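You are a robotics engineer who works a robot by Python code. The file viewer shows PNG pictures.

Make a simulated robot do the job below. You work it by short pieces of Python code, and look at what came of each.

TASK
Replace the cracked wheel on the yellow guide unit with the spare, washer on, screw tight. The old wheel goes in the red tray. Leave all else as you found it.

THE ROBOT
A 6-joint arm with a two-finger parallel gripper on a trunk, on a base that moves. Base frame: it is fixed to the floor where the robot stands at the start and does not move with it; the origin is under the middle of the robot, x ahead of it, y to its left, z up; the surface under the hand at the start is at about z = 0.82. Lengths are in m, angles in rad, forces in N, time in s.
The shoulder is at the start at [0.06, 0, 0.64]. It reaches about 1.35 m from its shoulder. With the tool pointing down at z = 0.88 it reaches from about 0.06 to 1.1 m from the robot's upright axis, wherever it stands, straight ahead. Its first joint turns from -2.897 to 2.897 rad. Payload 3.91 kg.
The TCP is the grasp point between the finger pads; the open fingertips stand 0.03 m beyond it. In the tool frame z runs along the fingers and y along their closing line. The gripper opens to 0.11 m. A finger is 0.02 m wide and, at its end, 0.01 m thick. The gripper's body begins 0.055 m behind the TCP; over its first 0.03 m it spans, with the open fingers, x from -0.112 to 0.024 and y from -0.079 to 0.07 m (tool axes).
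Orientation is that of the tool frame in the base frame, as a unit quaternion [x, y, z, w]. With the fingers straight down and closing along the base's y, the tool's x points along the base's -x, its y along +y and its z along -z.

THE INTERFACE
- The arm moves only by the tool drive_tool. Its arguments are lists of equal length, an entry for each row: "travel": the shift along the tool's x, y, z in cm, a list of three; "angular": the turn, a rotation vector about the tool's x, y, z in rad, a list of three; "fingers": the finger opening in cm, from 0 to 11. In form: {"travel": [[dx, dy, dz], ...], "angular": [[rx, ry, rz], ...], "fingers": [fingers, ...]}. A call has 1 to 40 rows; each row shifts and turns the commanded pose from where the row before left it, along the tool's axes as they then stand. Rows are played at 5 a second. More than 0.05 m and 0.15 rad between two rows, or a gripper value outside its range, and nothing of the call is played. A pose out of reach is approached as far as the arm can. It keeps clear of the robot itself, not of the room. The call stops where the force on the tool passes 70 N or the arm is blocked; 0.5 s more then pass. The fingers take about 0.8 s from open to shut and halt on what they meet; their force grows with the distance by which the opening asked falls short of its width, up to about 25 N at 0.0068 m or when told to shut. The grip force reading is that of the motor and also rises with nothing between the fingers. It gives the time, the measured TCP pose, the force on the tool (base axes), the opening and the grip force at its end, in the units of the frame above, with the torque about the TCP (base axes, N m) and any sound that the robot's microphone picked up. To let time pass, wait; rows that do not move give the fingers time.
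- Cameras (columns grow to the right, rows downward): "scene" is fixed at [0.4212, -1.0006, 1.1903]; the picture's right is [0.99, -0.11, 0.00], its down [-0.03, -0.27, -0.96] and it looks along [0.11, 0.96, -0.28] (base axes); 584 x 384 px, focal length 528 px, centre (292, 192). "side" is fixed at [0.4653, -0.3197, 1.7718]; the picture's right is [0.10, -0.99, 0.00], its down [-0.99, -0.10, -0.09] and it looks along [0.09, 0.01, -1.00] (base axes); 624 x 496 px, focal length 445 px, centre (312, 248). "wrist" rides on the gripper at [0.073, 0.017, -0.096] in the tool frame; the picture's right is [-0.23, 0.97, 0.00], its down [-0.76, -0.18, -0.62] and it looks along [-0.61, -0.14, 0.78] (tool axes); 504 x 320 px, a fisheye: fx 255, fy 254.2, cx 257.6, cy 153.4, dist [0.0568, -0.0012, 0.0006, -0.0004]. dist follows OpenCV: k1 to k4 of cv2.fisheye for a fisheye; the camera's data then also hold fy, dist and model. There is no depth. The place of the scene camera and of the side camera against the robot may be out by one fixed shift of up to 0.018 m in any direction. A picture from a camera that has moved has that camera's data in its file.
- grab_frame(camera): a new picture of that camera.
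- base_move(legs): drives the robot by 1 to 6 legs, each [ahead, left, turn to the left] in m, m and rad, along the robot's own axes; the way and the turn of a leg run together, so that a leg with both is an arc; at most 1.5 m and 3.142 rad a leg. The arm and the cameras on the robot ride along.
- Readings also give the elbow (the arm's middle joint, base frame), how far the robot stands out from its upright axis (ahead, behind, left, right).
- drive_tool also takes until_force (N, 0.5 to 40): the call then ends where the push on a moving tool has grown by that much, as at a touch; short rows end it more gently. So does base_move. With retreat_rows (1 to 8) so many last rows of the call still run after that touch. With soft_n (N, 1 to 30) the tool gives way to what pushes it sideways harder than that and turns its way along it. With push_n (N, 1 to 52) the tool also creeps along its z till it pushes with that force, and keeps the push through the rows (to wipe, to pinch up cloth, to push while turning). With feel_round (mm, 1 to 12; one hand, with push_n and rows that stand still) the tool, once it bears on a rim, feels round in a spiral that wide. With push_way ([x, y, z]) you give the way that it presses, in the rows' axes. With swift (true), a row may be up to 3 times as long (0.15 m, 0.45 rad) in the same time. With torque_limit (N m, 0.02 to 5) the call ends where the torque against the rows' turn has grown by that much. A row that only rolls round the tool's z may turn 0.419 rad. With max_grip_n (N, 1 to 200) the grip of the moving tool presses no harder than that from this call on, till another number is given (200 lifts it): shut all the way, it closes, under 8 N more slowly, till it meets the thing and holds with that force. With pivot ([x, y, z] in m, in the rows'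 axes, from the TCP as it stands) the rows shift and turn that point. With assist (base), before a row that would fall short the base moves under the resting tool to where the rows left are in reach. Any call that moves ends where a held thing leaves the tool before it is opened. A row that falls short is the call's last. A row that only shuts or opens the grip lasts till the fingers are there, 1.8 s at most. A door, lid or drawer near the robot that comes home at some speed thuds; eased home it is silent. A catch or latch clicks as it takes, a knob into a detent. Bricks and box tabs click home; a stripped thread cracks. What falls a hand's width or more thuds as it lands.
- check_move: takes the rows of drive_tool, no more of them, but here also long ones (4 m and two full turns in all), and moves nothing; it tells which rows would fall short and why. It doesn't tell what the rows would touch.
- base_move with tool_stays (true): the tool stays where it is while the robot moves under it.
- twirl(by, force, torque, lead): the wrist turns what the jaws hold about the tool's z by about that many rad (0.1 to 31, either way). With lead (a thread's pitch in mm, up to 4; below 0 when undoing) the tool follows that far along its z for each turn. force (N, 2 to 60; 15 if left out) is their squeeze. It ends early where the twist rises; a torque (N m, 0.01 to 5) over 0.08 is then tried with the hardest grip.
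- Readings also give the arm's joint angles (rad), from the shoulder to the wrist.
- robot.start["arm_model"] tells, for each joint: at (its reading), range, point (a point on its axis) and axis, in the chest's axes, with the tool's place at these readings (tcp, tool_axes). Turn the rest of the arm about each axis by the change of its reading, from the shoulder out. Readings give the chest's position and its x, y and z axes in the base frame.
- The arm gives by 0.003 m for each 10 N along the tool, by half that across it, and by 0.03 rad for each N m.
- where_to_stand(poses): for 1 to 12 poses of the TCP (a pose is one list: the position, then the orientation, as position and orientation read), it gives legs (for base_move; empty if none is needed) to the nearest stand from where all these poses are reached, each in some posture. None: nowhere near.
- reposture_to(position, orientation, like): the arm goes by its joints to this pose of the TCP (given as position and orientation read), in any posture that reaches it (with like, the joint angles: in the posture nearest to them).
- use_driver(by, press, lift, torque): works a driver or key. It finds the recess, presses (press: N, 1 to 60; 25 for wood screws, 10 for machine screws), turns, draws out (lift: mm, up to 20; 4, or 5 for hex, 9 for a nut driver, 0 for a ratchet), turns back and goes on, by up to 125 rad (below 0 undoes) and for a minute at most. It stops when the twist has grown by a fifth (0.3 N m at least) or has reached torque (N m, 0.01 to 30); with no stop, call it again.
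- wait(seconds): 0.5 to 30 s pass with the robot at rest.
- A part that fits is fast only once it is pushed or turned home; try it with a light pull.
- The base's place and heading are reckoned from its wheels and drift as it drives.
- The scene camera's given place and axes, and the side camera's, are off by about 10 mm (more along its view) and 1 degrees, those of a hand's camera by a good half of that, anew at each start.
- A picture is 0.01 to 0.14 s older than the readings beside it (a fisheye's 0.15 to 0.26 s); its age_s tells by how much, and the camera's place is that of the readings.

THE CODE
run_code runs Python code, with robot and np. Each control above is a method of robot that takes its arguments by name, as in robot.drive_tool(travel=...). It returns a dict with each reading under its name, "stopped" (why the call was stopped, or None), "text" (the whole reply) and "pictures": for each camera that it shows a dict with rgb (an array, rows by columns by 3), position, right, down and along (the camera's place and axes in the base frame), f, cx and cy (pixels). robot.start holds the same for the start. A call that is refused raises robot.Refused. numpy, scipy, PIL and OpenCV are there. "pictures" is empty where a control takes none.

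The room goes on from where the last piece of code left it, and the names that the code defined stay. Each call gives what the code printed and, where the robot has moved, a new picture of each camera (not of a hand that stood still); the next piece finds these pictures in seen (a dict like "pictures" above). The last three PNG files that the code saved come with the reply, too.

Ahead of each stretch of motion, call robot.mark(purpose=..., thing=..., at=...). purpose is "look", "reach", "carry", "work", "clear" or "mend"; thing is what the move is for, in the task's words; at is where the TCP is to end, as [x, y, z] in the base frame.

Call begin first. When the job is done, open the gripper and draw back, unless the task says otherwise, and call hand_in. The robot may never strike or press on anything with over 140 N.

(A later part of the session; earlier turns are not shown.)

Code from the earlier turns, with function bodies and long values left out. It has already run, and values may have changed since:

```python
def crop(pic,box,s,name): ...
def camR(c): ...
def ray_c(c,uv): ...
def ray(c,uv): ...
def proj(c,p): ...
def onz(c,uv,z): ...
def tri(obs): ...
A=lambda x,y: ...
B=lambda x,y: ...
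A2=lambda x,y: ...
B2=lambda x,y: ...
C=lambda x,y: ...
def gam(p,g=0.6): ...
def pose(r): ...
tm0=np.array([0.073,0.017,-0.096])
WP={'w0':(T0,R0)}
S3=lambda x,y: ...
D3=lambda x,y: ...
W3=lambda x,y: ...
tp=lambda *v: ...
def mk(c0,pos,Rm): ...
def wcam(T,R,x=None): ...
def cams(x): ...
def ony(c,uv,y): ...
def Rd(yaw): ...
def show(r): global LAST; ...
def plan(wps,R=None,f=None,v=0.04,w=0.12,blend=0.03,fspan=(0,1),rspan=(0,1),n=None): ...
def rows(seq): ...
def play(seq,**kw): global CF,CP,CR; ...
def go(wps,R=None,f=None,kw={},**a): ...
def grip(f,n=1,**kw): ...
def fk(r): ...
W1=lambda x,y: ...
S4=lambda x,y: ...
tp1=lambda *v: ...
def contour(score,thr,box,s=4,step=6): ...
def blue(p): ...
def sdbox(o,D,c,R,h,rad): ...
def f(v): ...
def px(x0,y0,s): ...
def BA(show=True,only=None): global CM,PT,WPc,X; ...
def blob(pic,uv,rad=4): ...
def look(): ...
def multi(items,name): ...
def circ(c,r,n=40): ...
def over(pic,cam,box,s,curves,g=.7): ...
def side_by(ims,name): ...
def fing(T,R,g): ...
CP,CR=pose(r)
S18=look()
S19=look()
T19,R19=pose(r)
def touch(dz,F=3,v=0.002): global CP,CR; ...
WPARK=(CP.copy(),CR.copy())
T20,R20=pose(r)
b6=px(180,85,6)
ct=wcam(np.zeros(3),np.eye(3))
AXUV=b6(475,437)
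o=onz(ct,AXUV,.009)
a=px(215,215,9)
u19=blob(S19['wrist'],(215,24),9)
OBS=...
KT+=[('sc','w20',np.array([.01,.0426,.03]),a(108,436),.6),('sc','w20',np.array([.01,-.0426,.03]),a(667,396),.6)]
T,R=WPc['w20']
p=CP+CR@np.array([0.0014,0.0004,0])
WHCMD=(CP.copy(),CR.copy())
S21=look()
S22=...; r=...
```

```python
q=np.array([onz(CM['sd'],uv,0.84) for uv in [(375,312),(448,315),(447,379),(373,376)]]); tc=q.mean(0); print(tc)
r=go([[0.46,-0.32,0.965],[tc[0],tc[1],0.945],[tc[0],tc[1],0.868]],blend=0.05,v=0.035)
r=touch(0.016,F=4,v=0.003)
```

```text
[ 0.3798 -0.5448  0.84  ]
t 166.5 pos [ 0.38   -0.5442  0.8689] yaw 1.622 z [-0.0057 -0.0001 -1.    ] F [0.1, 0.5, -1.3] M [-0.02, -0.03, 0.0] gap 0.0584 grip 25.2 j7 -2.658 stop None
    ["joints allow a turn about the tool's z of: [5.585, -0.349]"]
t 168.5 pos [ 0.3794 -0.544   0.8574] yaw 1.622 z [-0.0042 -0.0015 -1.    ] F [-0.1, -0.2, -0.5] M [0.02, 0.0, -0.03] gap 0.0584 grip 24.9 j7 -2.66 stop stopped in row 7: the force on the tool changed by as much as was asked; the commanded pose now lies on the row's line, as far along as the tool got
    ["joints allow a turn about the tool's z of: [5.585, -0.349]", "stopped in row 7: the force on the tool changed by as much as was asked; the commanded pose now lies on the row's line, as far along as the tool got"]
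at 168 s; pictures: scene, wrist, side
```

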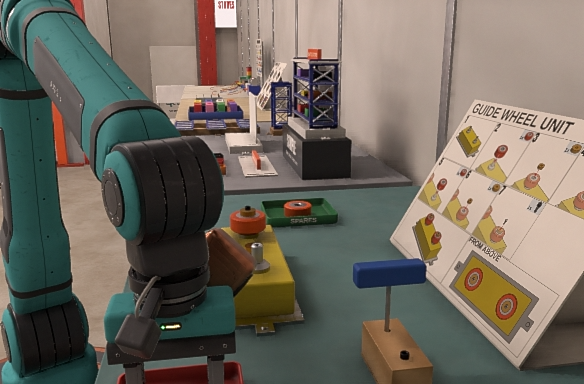

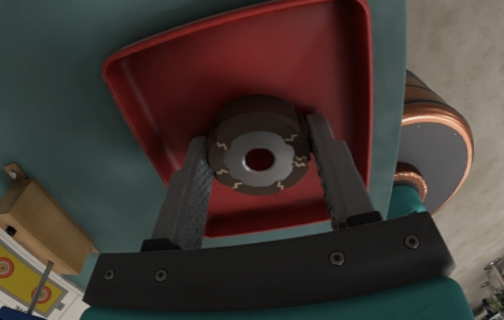

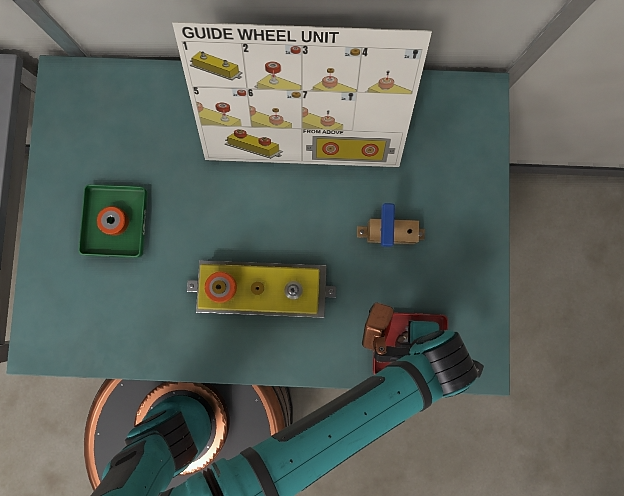

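```python
SAX=dict(seen)
robot.mark(purpose='clear',thing='cracked wheel',at=[0.38,-0.544,0.98])
r=grip(7.8)
robot.mark(purpose='reach',thing='spare wheel',at=[0.576,0.0985,0.858])
r=go([[CP[0],CP[1],0.995],[0.5763,0.0985,0.985],[0.5763,0.0985,0.888]],Rd(1.62),blend=0.07,v=0.045)
S23=look(); T23,R23=pose(r)
print(CP,fk(r)[0], S23['wrist']['position']-R23@tm0)
multi([(S23['scene'],(255,170,345,235),9,.7),(S23['wrist'],(180,65,340,205),6,.7)],'a.png')
```

```text
t 169.0 pos [ 0.3794 -0.5437  0.857 ] yaw 1.622 z [-0.0057 -0.0001 -1.    ] F [0.2, 0.5, 0.8] M [-0.04, 0.01, -0.01] gap 0.0787 grip 0.1 j7 -2.658 stop None
    ['mean force: [-0.03, -0.25, -0.57]', "joints allow a turn about the tool's z of: [5.585, -0.349]"]
t 174.7 pos [0.5776 0.0991 0.8871] yaw 1.622 z [ 0. -0. -1.] F [0.1, 0.4, -0.3] M [0.01, -0.02, -0.04] gap 0.0787 grip 0.0 j7 -1.431 stop None
    ["joints allow a turn about the tool's z of: [4.363, -1.571]"]
[0.5763 0.0985 0.888 ] [0.5762 0.0997 0.8902] [0.5783 0.0998 0.8866]
at 175 s; pictures: scene, wrist, side, a.png
```

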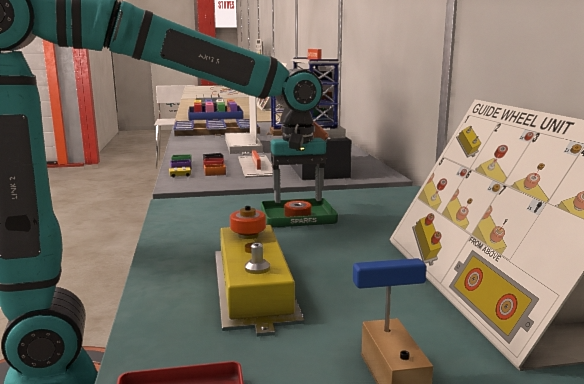

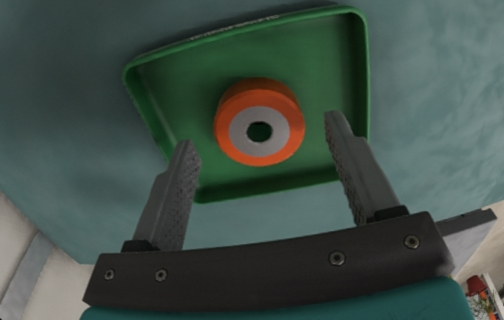

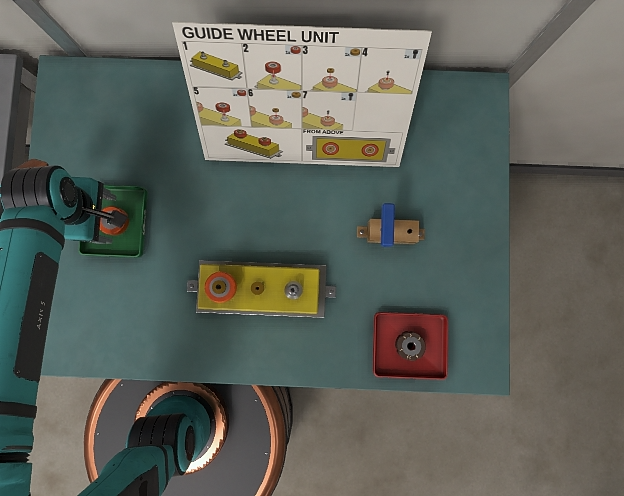

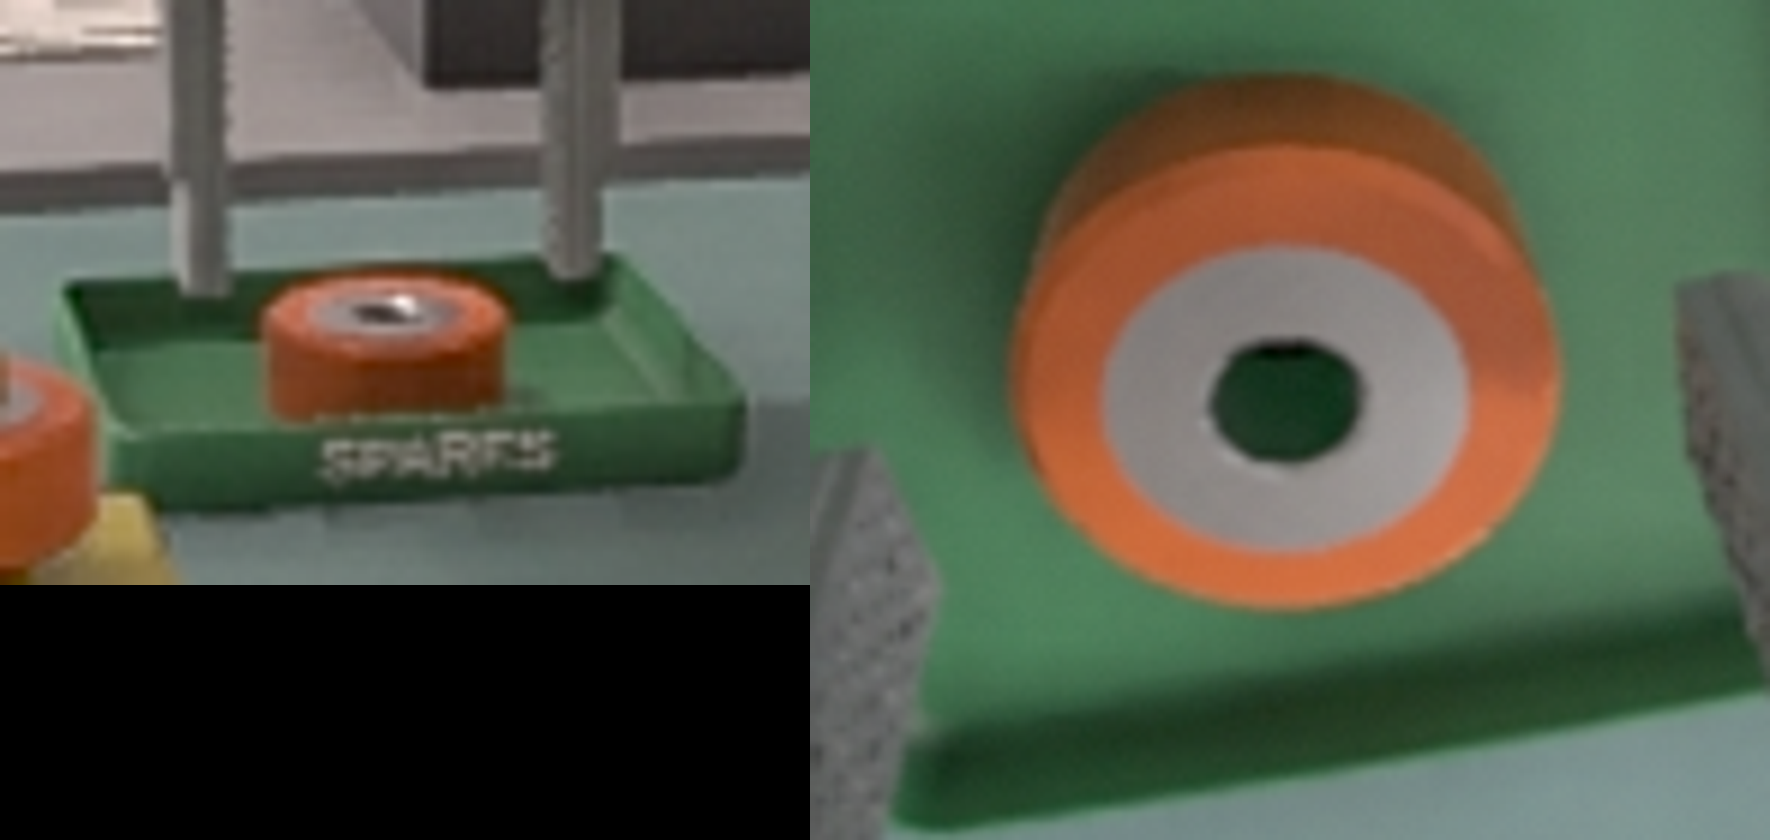

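```python
a=px(255,170,9); b=px(180,65,6); WP['w23']=(T23,R23)
OBS+=[('w23','spare',b(476,404),.4),('sc','spare',a(386,311),.5)]
KT+=[('sc','w23',np.array([.01,.0393,.03]),a(230,296),.6),('sc','w23',np.array([.01,-.0393,.03]),a(553,280),.6)]
BA(only=['hole','spare','axle'])
T,R=WPc['w23']; off=R.T@(PT['spare']-T); print(off,T)
ct=wcam(np.zeros(3),np.eye(3))
for z in(.039,.040,.041): print(z,onz(ct,b(476,404),z))
print('old held',[onz(ct,b(475,572),z) for z in(.009,.010,.011)])
```

```text
[[ 0.0174  0.0138 -0.0132  0.0105  0.0015 -0.0044]
 [ 0.0067 -0.0106 -0.0057 -0.002  -0.0035 -0.0034]
 [ 0.0111  0.0016  0.0027 -0.0036  0.0035 -0.0003]
 [-0.0009 -0.0009 -0.0006  0.0007  0.0009 -0.0004]
 [-0.0001 -0.0006 -0.0008 -0.0002  0.0001 -0.0001]
 [-0.0003  0.0002  0.0007 -0.0003  0.      0.0003]
 [-0.0008  0.0003  0.0008 -0.0007 -0.0004  0.    ]
 [ 0.0019 -0.     -0.0002  0.0003 -0.0003 -0.0003]
 [ 0.0006  0.0011  0.0003  0.0002 -0.0001  0.    ]
 [-0.0001  0.0015  0.      0.0001 -0.0001  0.    ]
 [ 0.0004 -0.001  -0.0001  0.     -0.      0.0001]
 [-0.0003 -0.0003 -0.0001 -0.0001  0.     -0.    ]]
axle [ 0.4696 -0.2943  0.9101] [0.5 0.7 1. ] [('w20', [0.1, 0.2]), ('sc', [0.2, 0.5]), ('sd', [0.1, 0.2]), ('w19', [-0.1, -0.2])]
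hole [ 0.6118 -0.5172  0.8635] [0.8 0.8 1. ] [('sc', [-0.1, 0.1]), ('sd', [-0.0, 0.0]), ('w0', [0.2, 0.2]), ('w1', [0.1, -0.3]), ('w2', [-0.0, 0.2]), ('sc', [-0.0, 0.1]), ('sd', [-0.1, 0.0]), ('w5', [-0.0, 0.0])]
spare [0.5772 0.0999 0.8482] [0.8 1.3 1.7] [('sc', [-0.2, 0.1]), ('w0', [0.2, 0.2]), ('sd', [-0.1, -0.0]), ('w23', [-0.0, -0.1]), ('sc', [-0.1, -0.0])]
[-0.001   0.0001  0.0388] [0.5773 0.0988 0.887 ]
0.039 [-0.0012  0.0001  0.039 ]
0.04 [-0.0018 -0.0001  0.04  ]
0.041 [-0.0025 -0.0002  0.041 ]
old held [array([0.0011, 0.0003, 0.009 ]), array([0.0003, 0.0001, 0.01  ]), array([-0.0005, -0.0001,  0.011 ])]
at 175 s; pictures: none, as the robot has not moved
```

```python
r=go([CP+CR@np.array([-0.0016,0,0.0295])],f=7.4,v=0.012)
r=grip(0.0)
S24=look(); T24,R24=pose(r)
multi([(S22['wrist'],(180,65,340,205),6,.7),(S24['wrist'],(180,65,340,205),6,.7)],'a.png')
```

```text
t 176.1 pos [0.5788 0.1001 0.8585] yaw 1.622 z [ 0. -0. -1.] F [0.3, -0.1, 0.1] M [-0.04, 0.01, -0.01] gap 0.0754 grip 0.2 j7 -1.429 stop None
    ["joints allow a turn about the tool's z of: [4.363, -1.571]"]
t 177.2 pos [0.5793 0.1002 0.8585] yaw 1.622 z [-0.0028 -0.0001 -1.    ] F [0.2, -0.8, 0.6] M [0.0, -0.05, -0.05] gap 0.0585 grip 25.2 j7 -1.429 stop None
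    ['mean force: [0.04, -0.14, 0.51]', "joints allow a turn about the tool's z of: [4.363, -1.571]"]
at 177 s; pictures: scene, wrist, side, a.png
```

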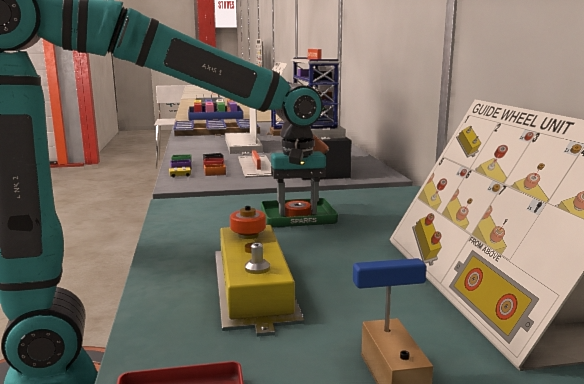

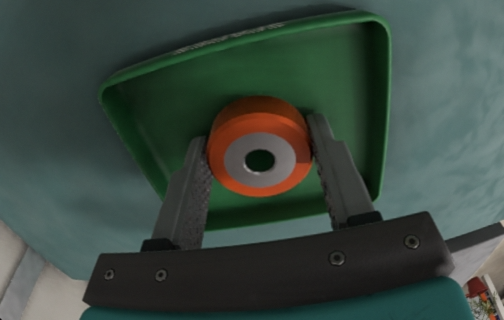

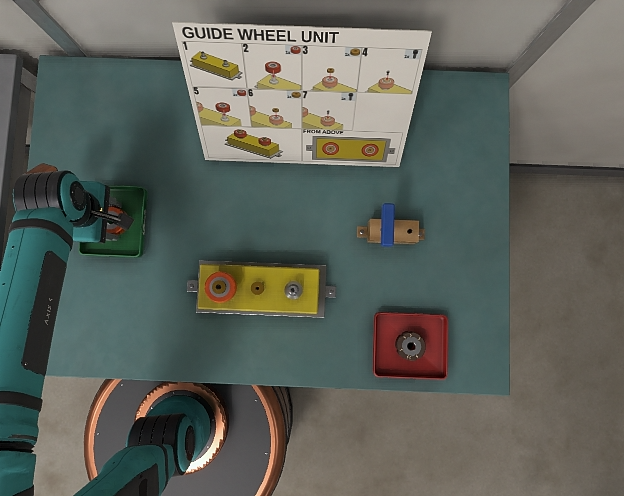

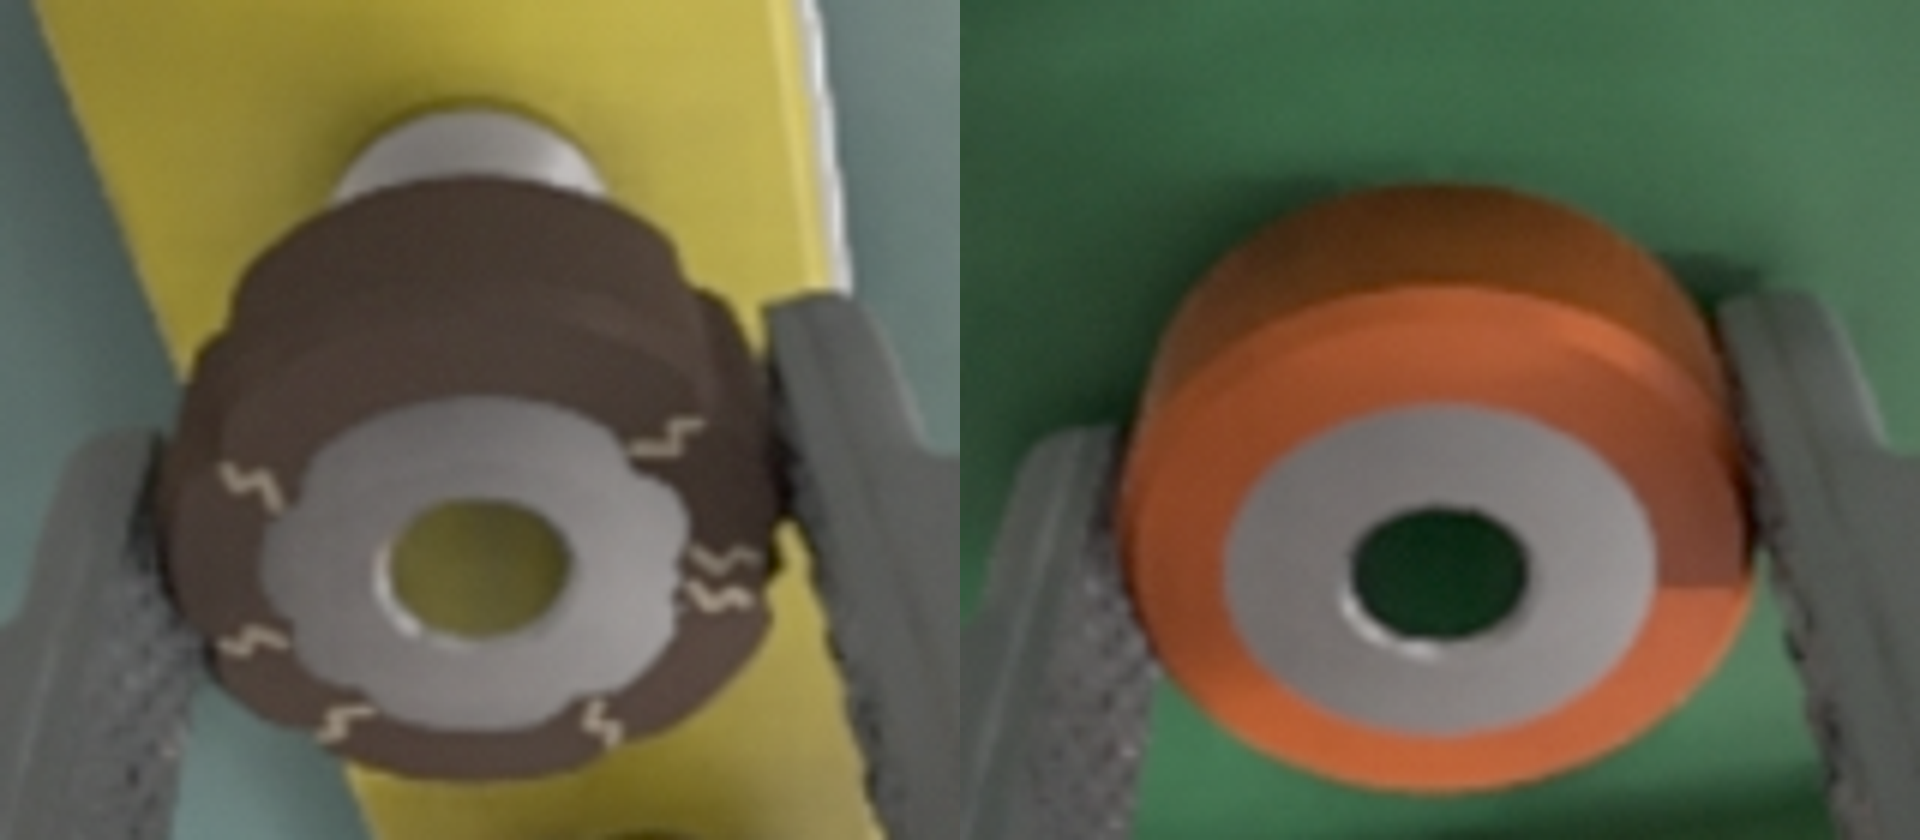

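```python
robot.mark(purpose='carry',thing='spare wheel',at=[0.4696,-0.295,0.922])
g=WHCMD[0]; print(g)
r=go([[CP[0],CP[1],0.99],[g[0],g[1]-0.0003,0.99],[g[0],g[1]-0.0003,0.953]],Rd(1.62),blend=0.06,v=0.04)
S25=look(); T25,R25=pose(r)
print(CP,fk(r)[0], S25['wrist']['position']-R25@tm0)
multi([(S22['wrist'],(180,65,340,205),6,.7),(S25['wrist'],(180,65,340,205),6,.7)],'a.png')
multi([(S22['scene'],(215,200,300,285),9,.7),(S25['scene'],(215,200,300,285),9,.7)],'b.png')
```

```text
[ 0.4687 -0.2962  0.922 ]
t 181.7 pos [ 0.4697 -0.2955  0.9513] yaw 1.619 z [-0.0028 -0.0001 -1.    ] F [0.6, 0.2, -1.9] M [0.03, 0.01, 0.03] gap 0.0585 grip 25.5 j7 -2.244 stop None
    ["joints allow a turn about the tool's z of: [5.236, -0.698]"]
[ 0.4687 -0.2965  0.953 ] [ 0.4677 -0.295   0.954 ] [ 0.4709 -0.2959  0.9516]
at 182 s; pictures: scene, wrist, side, a.png, b.png
```

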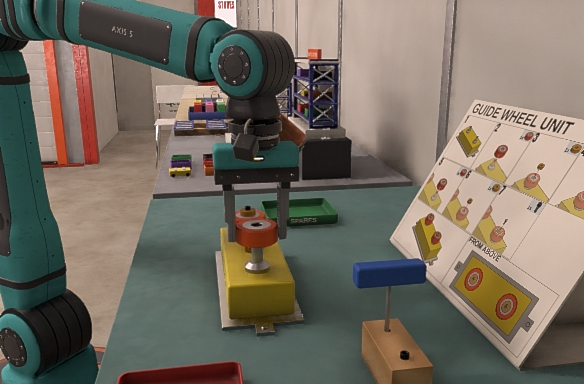

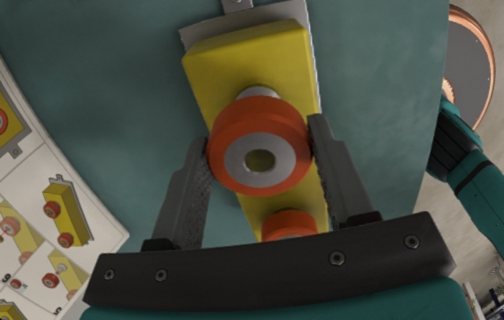

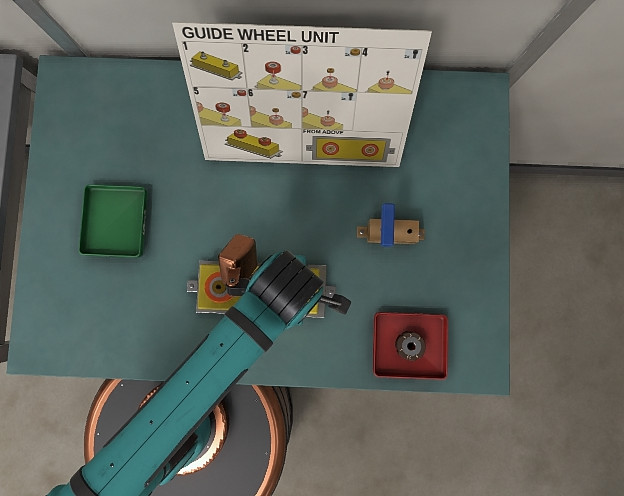

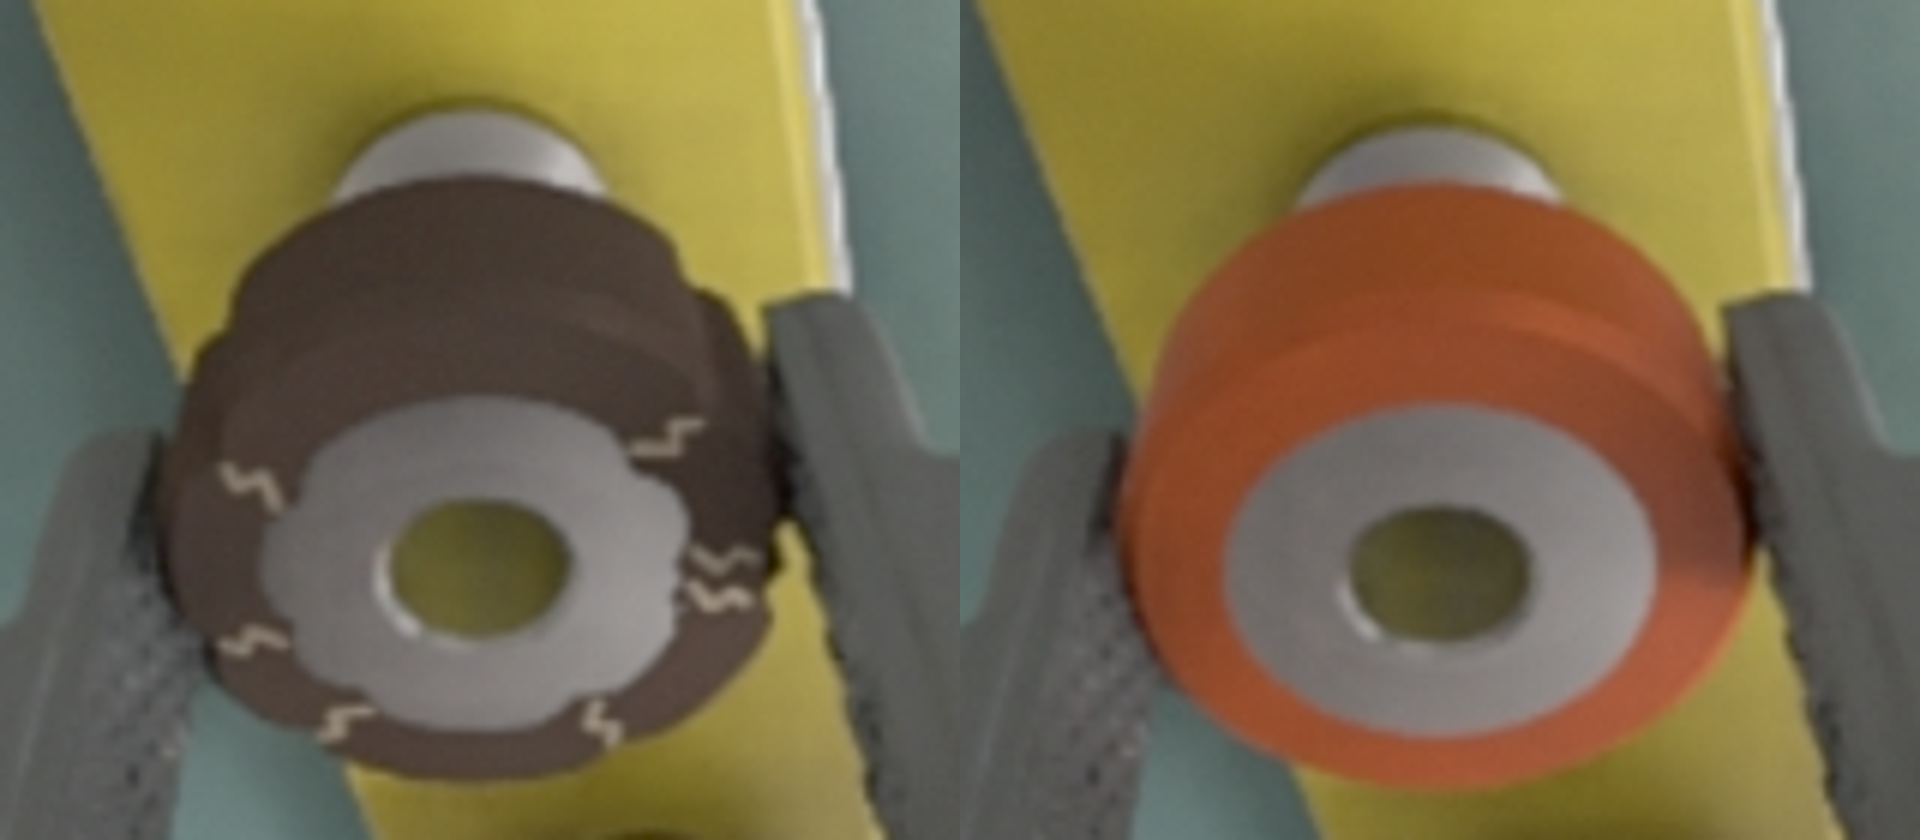

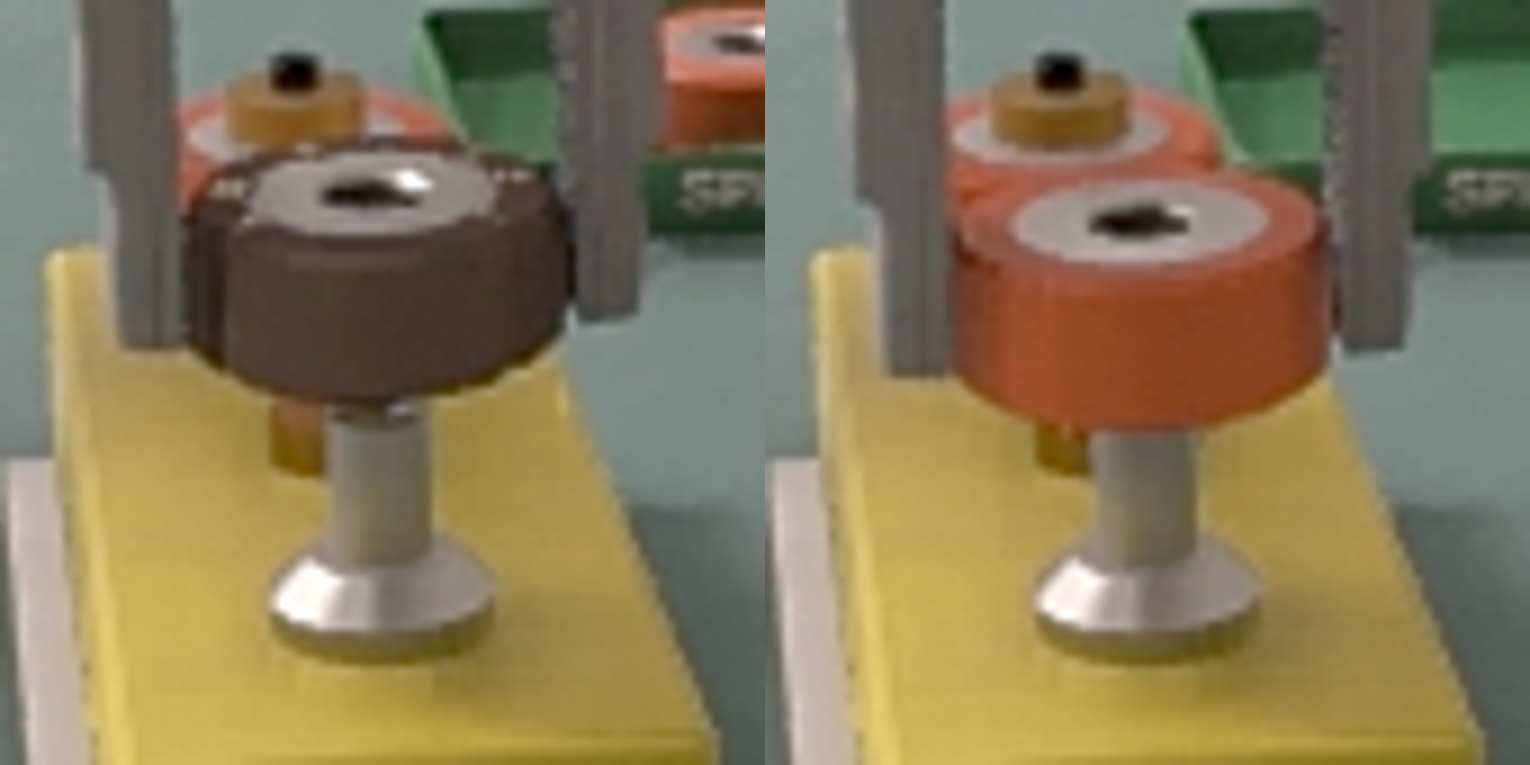

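```python
p=CP+[0.0003,-0.0002,-0.003]; Rk=CR.copy()
r=go([p,p+[0,0,-0.032]],v=0.003,blend=0.001,kw=dict(until_force=9))
if r['stopped']: CP=np.array([p[0],p[1],CP[2]]); CR=Rk
S26=look(); T26,R26=pose(r)
multi([(S21['wrist'],(180,65,340,205),6,.7),(S26['wrist'],(180,65,340,205),6,.7)],'a.png')
multi([(S21['scene'],(215,200,300,285),9,.7),(S26['scene'],(215,200,300,285),9,.7)],'b.png')
```

```text
t 185.2 pos [ 0.4693 -0.297   0.9218] yaw 1.619 z [-0.0043  0.0013 -1.    ] F [-0.6, 2.7, -2.2] M [0.05, -0.02, 0.0] gap 0.0585 grip 25.6 j7 -2.246 stop stopped in row 14: the force on the tool changed by as much as was asked; the commanded pose now lies on the row's line, as far along as the tool got
    ["joints allow a turn about the tool's z of: [5.236, -0.698]", "stopped in row 14: the force on the tool changed by as much as was asked; the commanded pose now lies on the row's line, as far along as the tool got"]
at 185 s; pictures: scene, wrist, side, a.png, b.png
```

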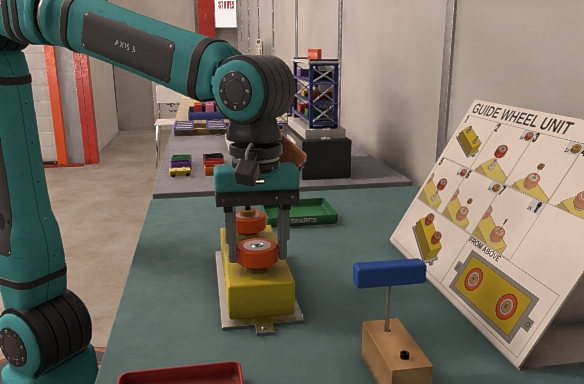

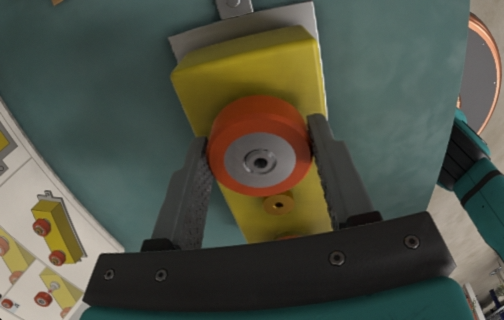

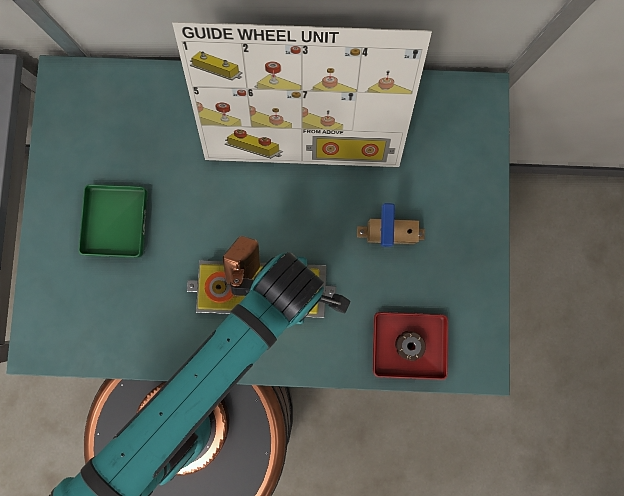

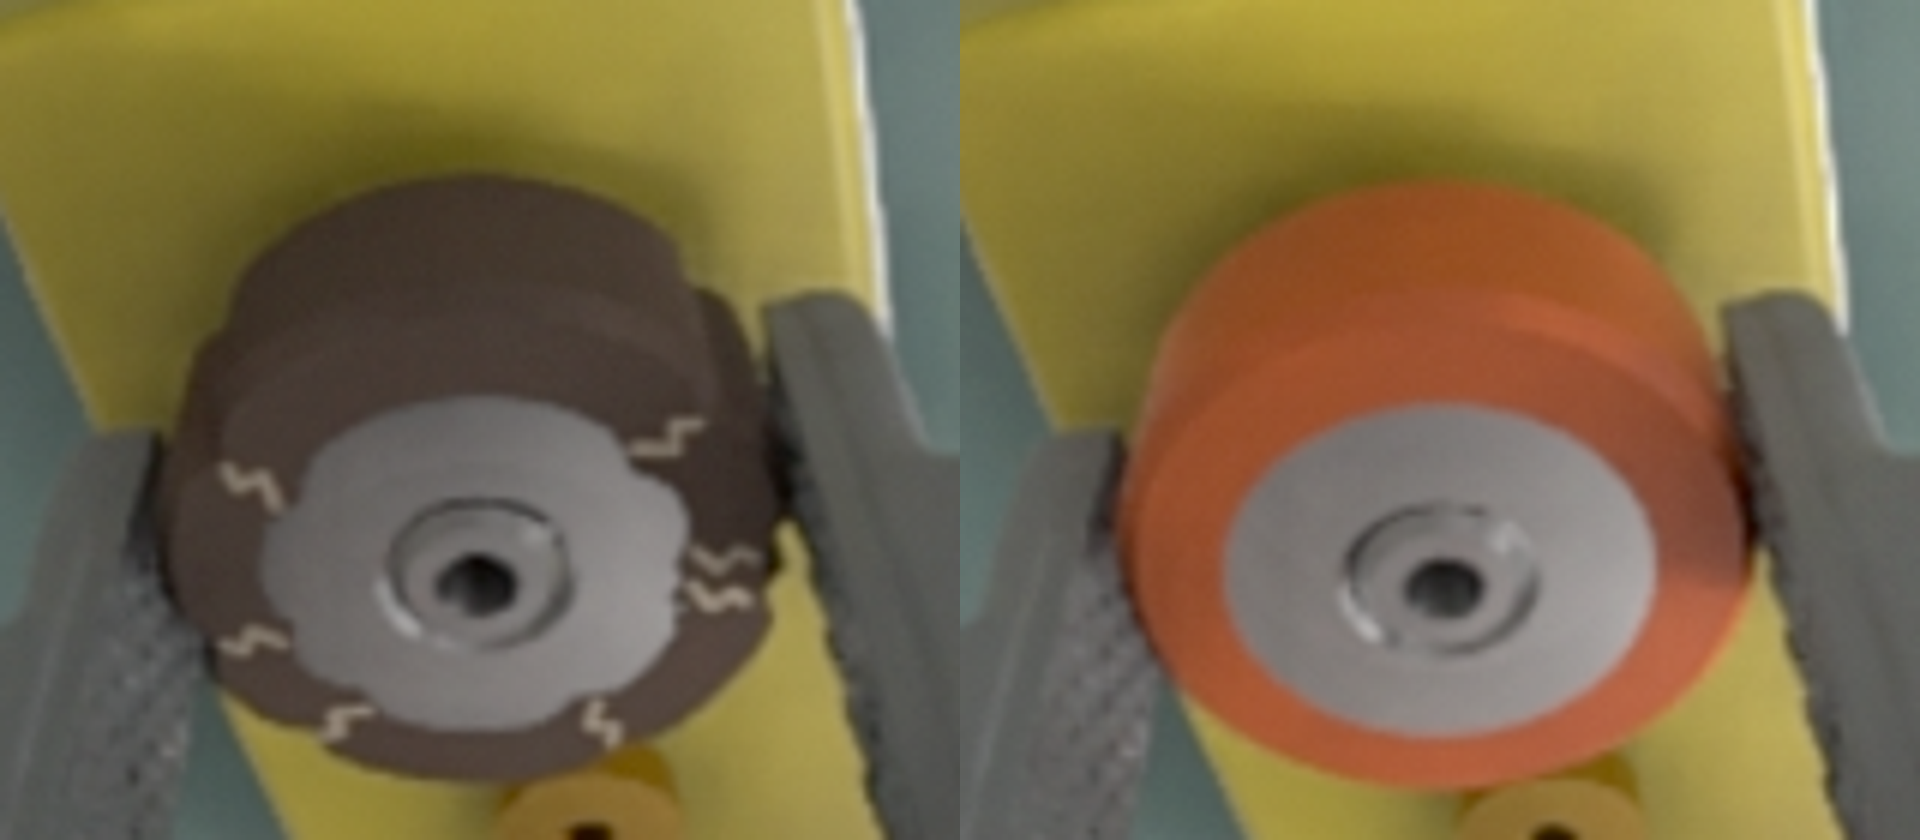

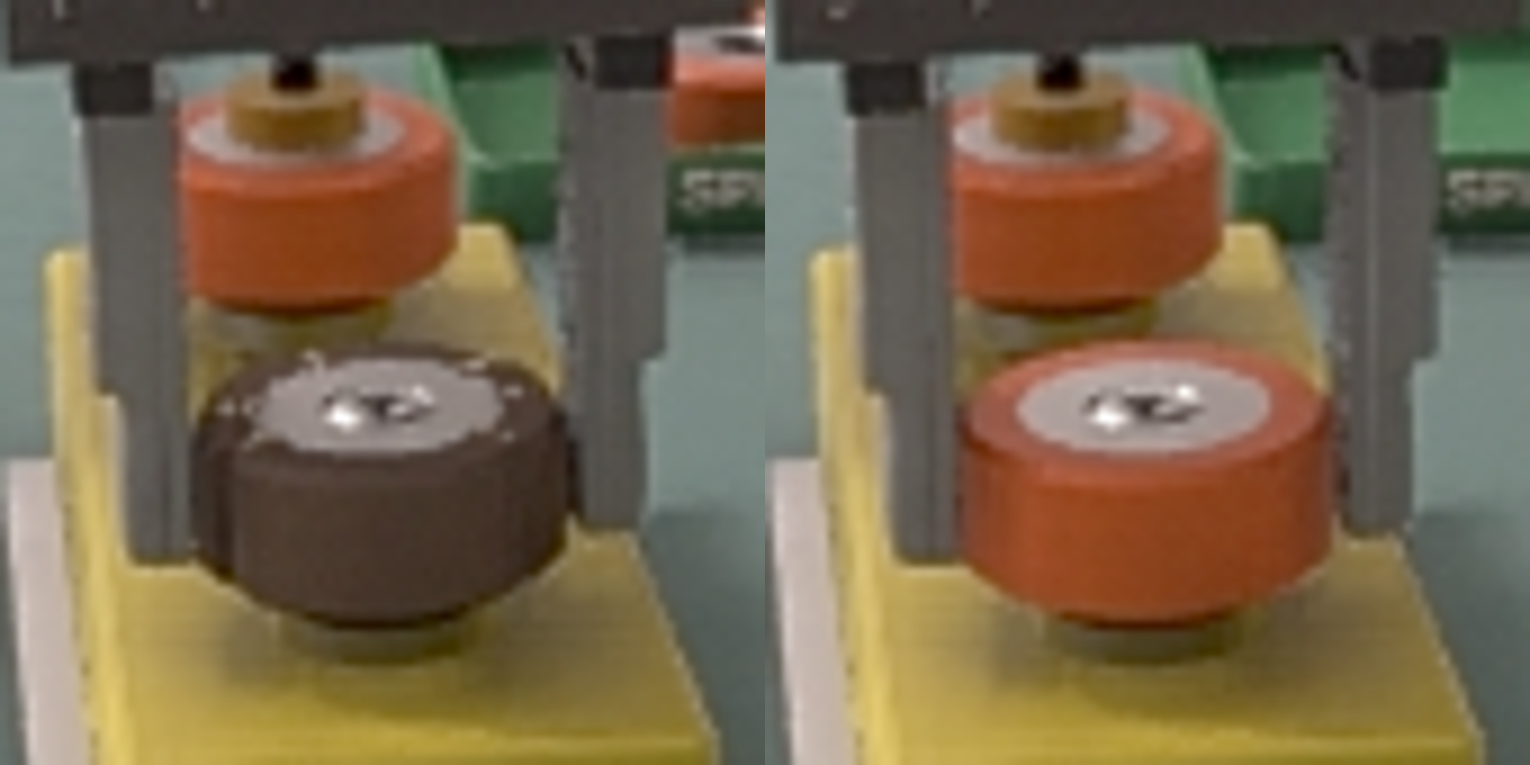

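```python
robot.mark(purpose='clear',thing='spare wheel',at=[0.469,-0.296,0.922])
r=grip(8.0)
S27=look(); T27,R27=pose(r)
robot.mark(purpose='reach',thing='washer',at=[0.466,-0.224,0.908])
g=WPARK[0]
r=go([[g[0],g[1],0.920]],f=5.0,fspan=(0.6,1),v=0.02)
S28=look(); T28,R28=pose(r)
multi([(S19['wrist'],(200,85,305,175),8,.7),(S28['wrist'],(200,85,305,175),8,.7)],'a.png')
```

```text
t 185.8 pos [ 0.4709 -0.2975  0.9219] yaw 1.619 z [ 0.0056  0.003  -1.    ] F [-0.4, 0.3, -0.2] M [-0.01, 0.01, 0.01] gap 0.0802 grip 0.1 j7 -2.248 stop None
    ['mean force: [0.09, 0.47, -0.47]', "joints allow a turn about the tool's z of: [5.236, -0.698]"]
t 187.5 pos [ 0.4686 -0.224   0.921 ] yaw 1.620 z [-0.0013 -0.0043 -1.    ] F [0.4, -0.4, 0.3] M [-0.02, 0.02, 0.02] gap 0.0502 grip 0.0 j7 -2.121 stop None
    ["joints allow a turn about the tool's z of: [5.061, -0.873]"]
at 188 s; pictures: scene, wrist, side, a.png
```

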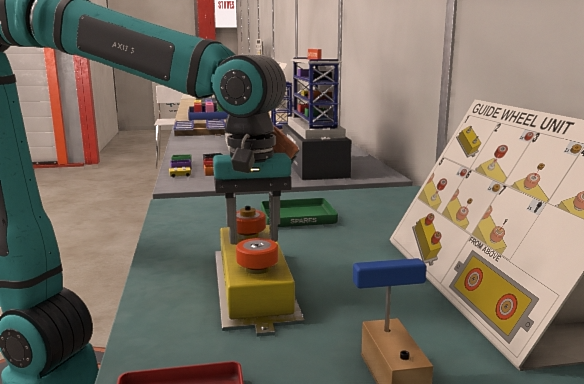

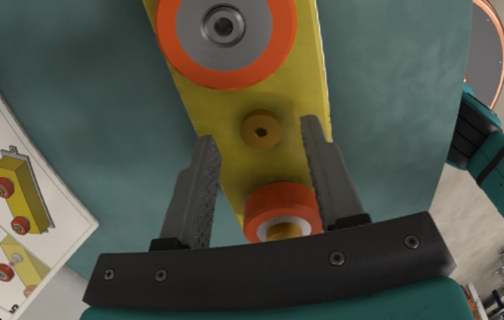

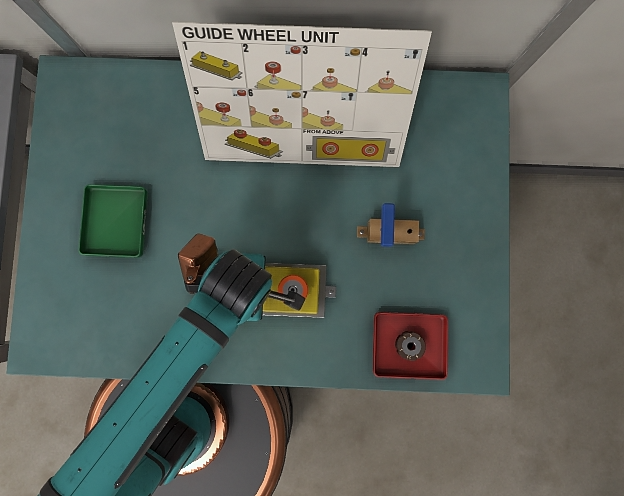

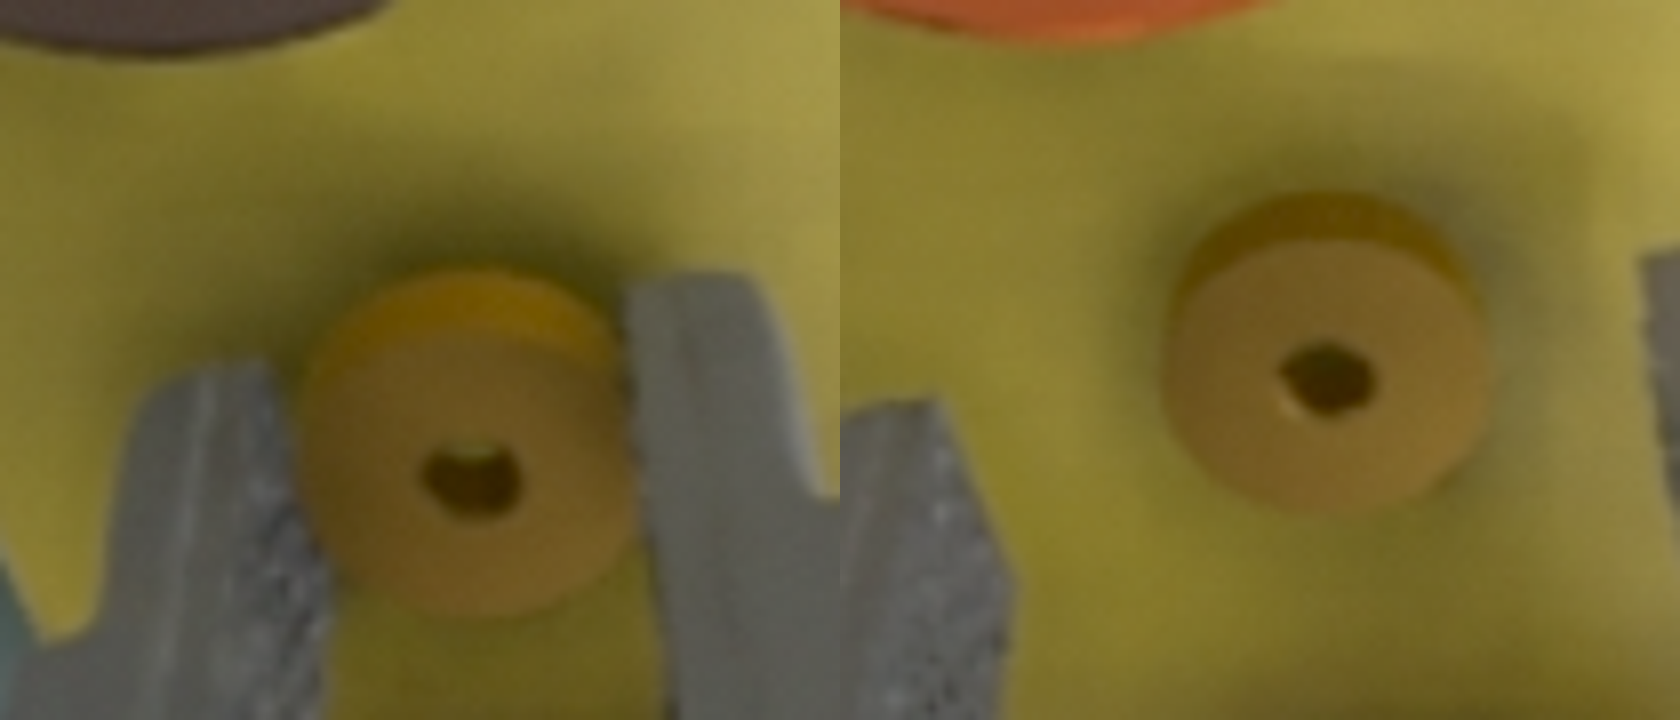

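```python
b8=px(200,85,8); o=onz(ct,b8(487,380),.0383); print(o, onz(ct,b8(472,480),.0256))
r=go([CP+CR@np.array([o[0],o[1],0.0127])],f=4.0,v=0.007)
r=grip(0.0,max_grip_n=15)
if 0.021<r['finger_gap']<0.028:
    robot.mark(purpose='carry',thing='washer',at=[0.4696,-0.2945,0.945])
    d=CP-pose(r)[0]; print(d)
    g=np.array([0.4696-0.0015,-0.2945])
    r=go([[CP[0],CP[1],0.966],[g[0],g[1],0.966],[g[0],g[1],0.949]],blend=0.015,v=0.02)
S29=look(); T29,R29=pose(r)
multi([(S18['wrist'],(190,70,330,200),6,.7),(S29['wrist'],(190,70,330,200),6,.7)],'a.png')
multi([(S18['scene'],(225,215,290,275),12,.7),(S29['scene'],(225,215,290,275),12,.7)],'b.png')
```

```text
[-0.0011  0.0011  0.0383] [-0.0011 -0.0002  0.0256]
t 188.8 pos [ 0.4682 -0.2221  0.908 ] yaw 1.620 z [-0.0042 -0.0015 -1.    ] F [0.0, 0.3, -0.5] M [-0.02, 0.0, 0.02] gap 0.0396 grip 0.1 j7 -2.119 stop None
    ["joints allow a turn about the tool's z of: [5.061, -0.873]"]
t 190.1 pos [ 0.4686 -0.2221  0.9078] yaw 1.620 z [-0.0014 -0.0014 -1.    ] F [-0.7, 0.1, -0.3] M [0.02, 0.03, 0.0] gap 0.025 grip 14.7 j7 -2.121 stop None
    ['mean force: [-0.09, -0.06, 0.12]', "joints allow a turn about the tool's z of: [5.061, -0.873]"]
[-0.0037 -0.0009 -0.0005]
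t 192.3 pos [ 0.469  -0.2952  0.9497] yaw 1.617 z [ 0.0001 -0.0028 -1.    ] F [-0.9, 0.2, -0.1] M [0.0, 0.02, 0.01] gap 0.025 grip 14.8 j7 -2.244 stop None
    ["joints allow a turn about the tool's z of: [5.236, -0.698]"]
at 192 s; pictures: scene, wrist, side, a.png, b.png
```

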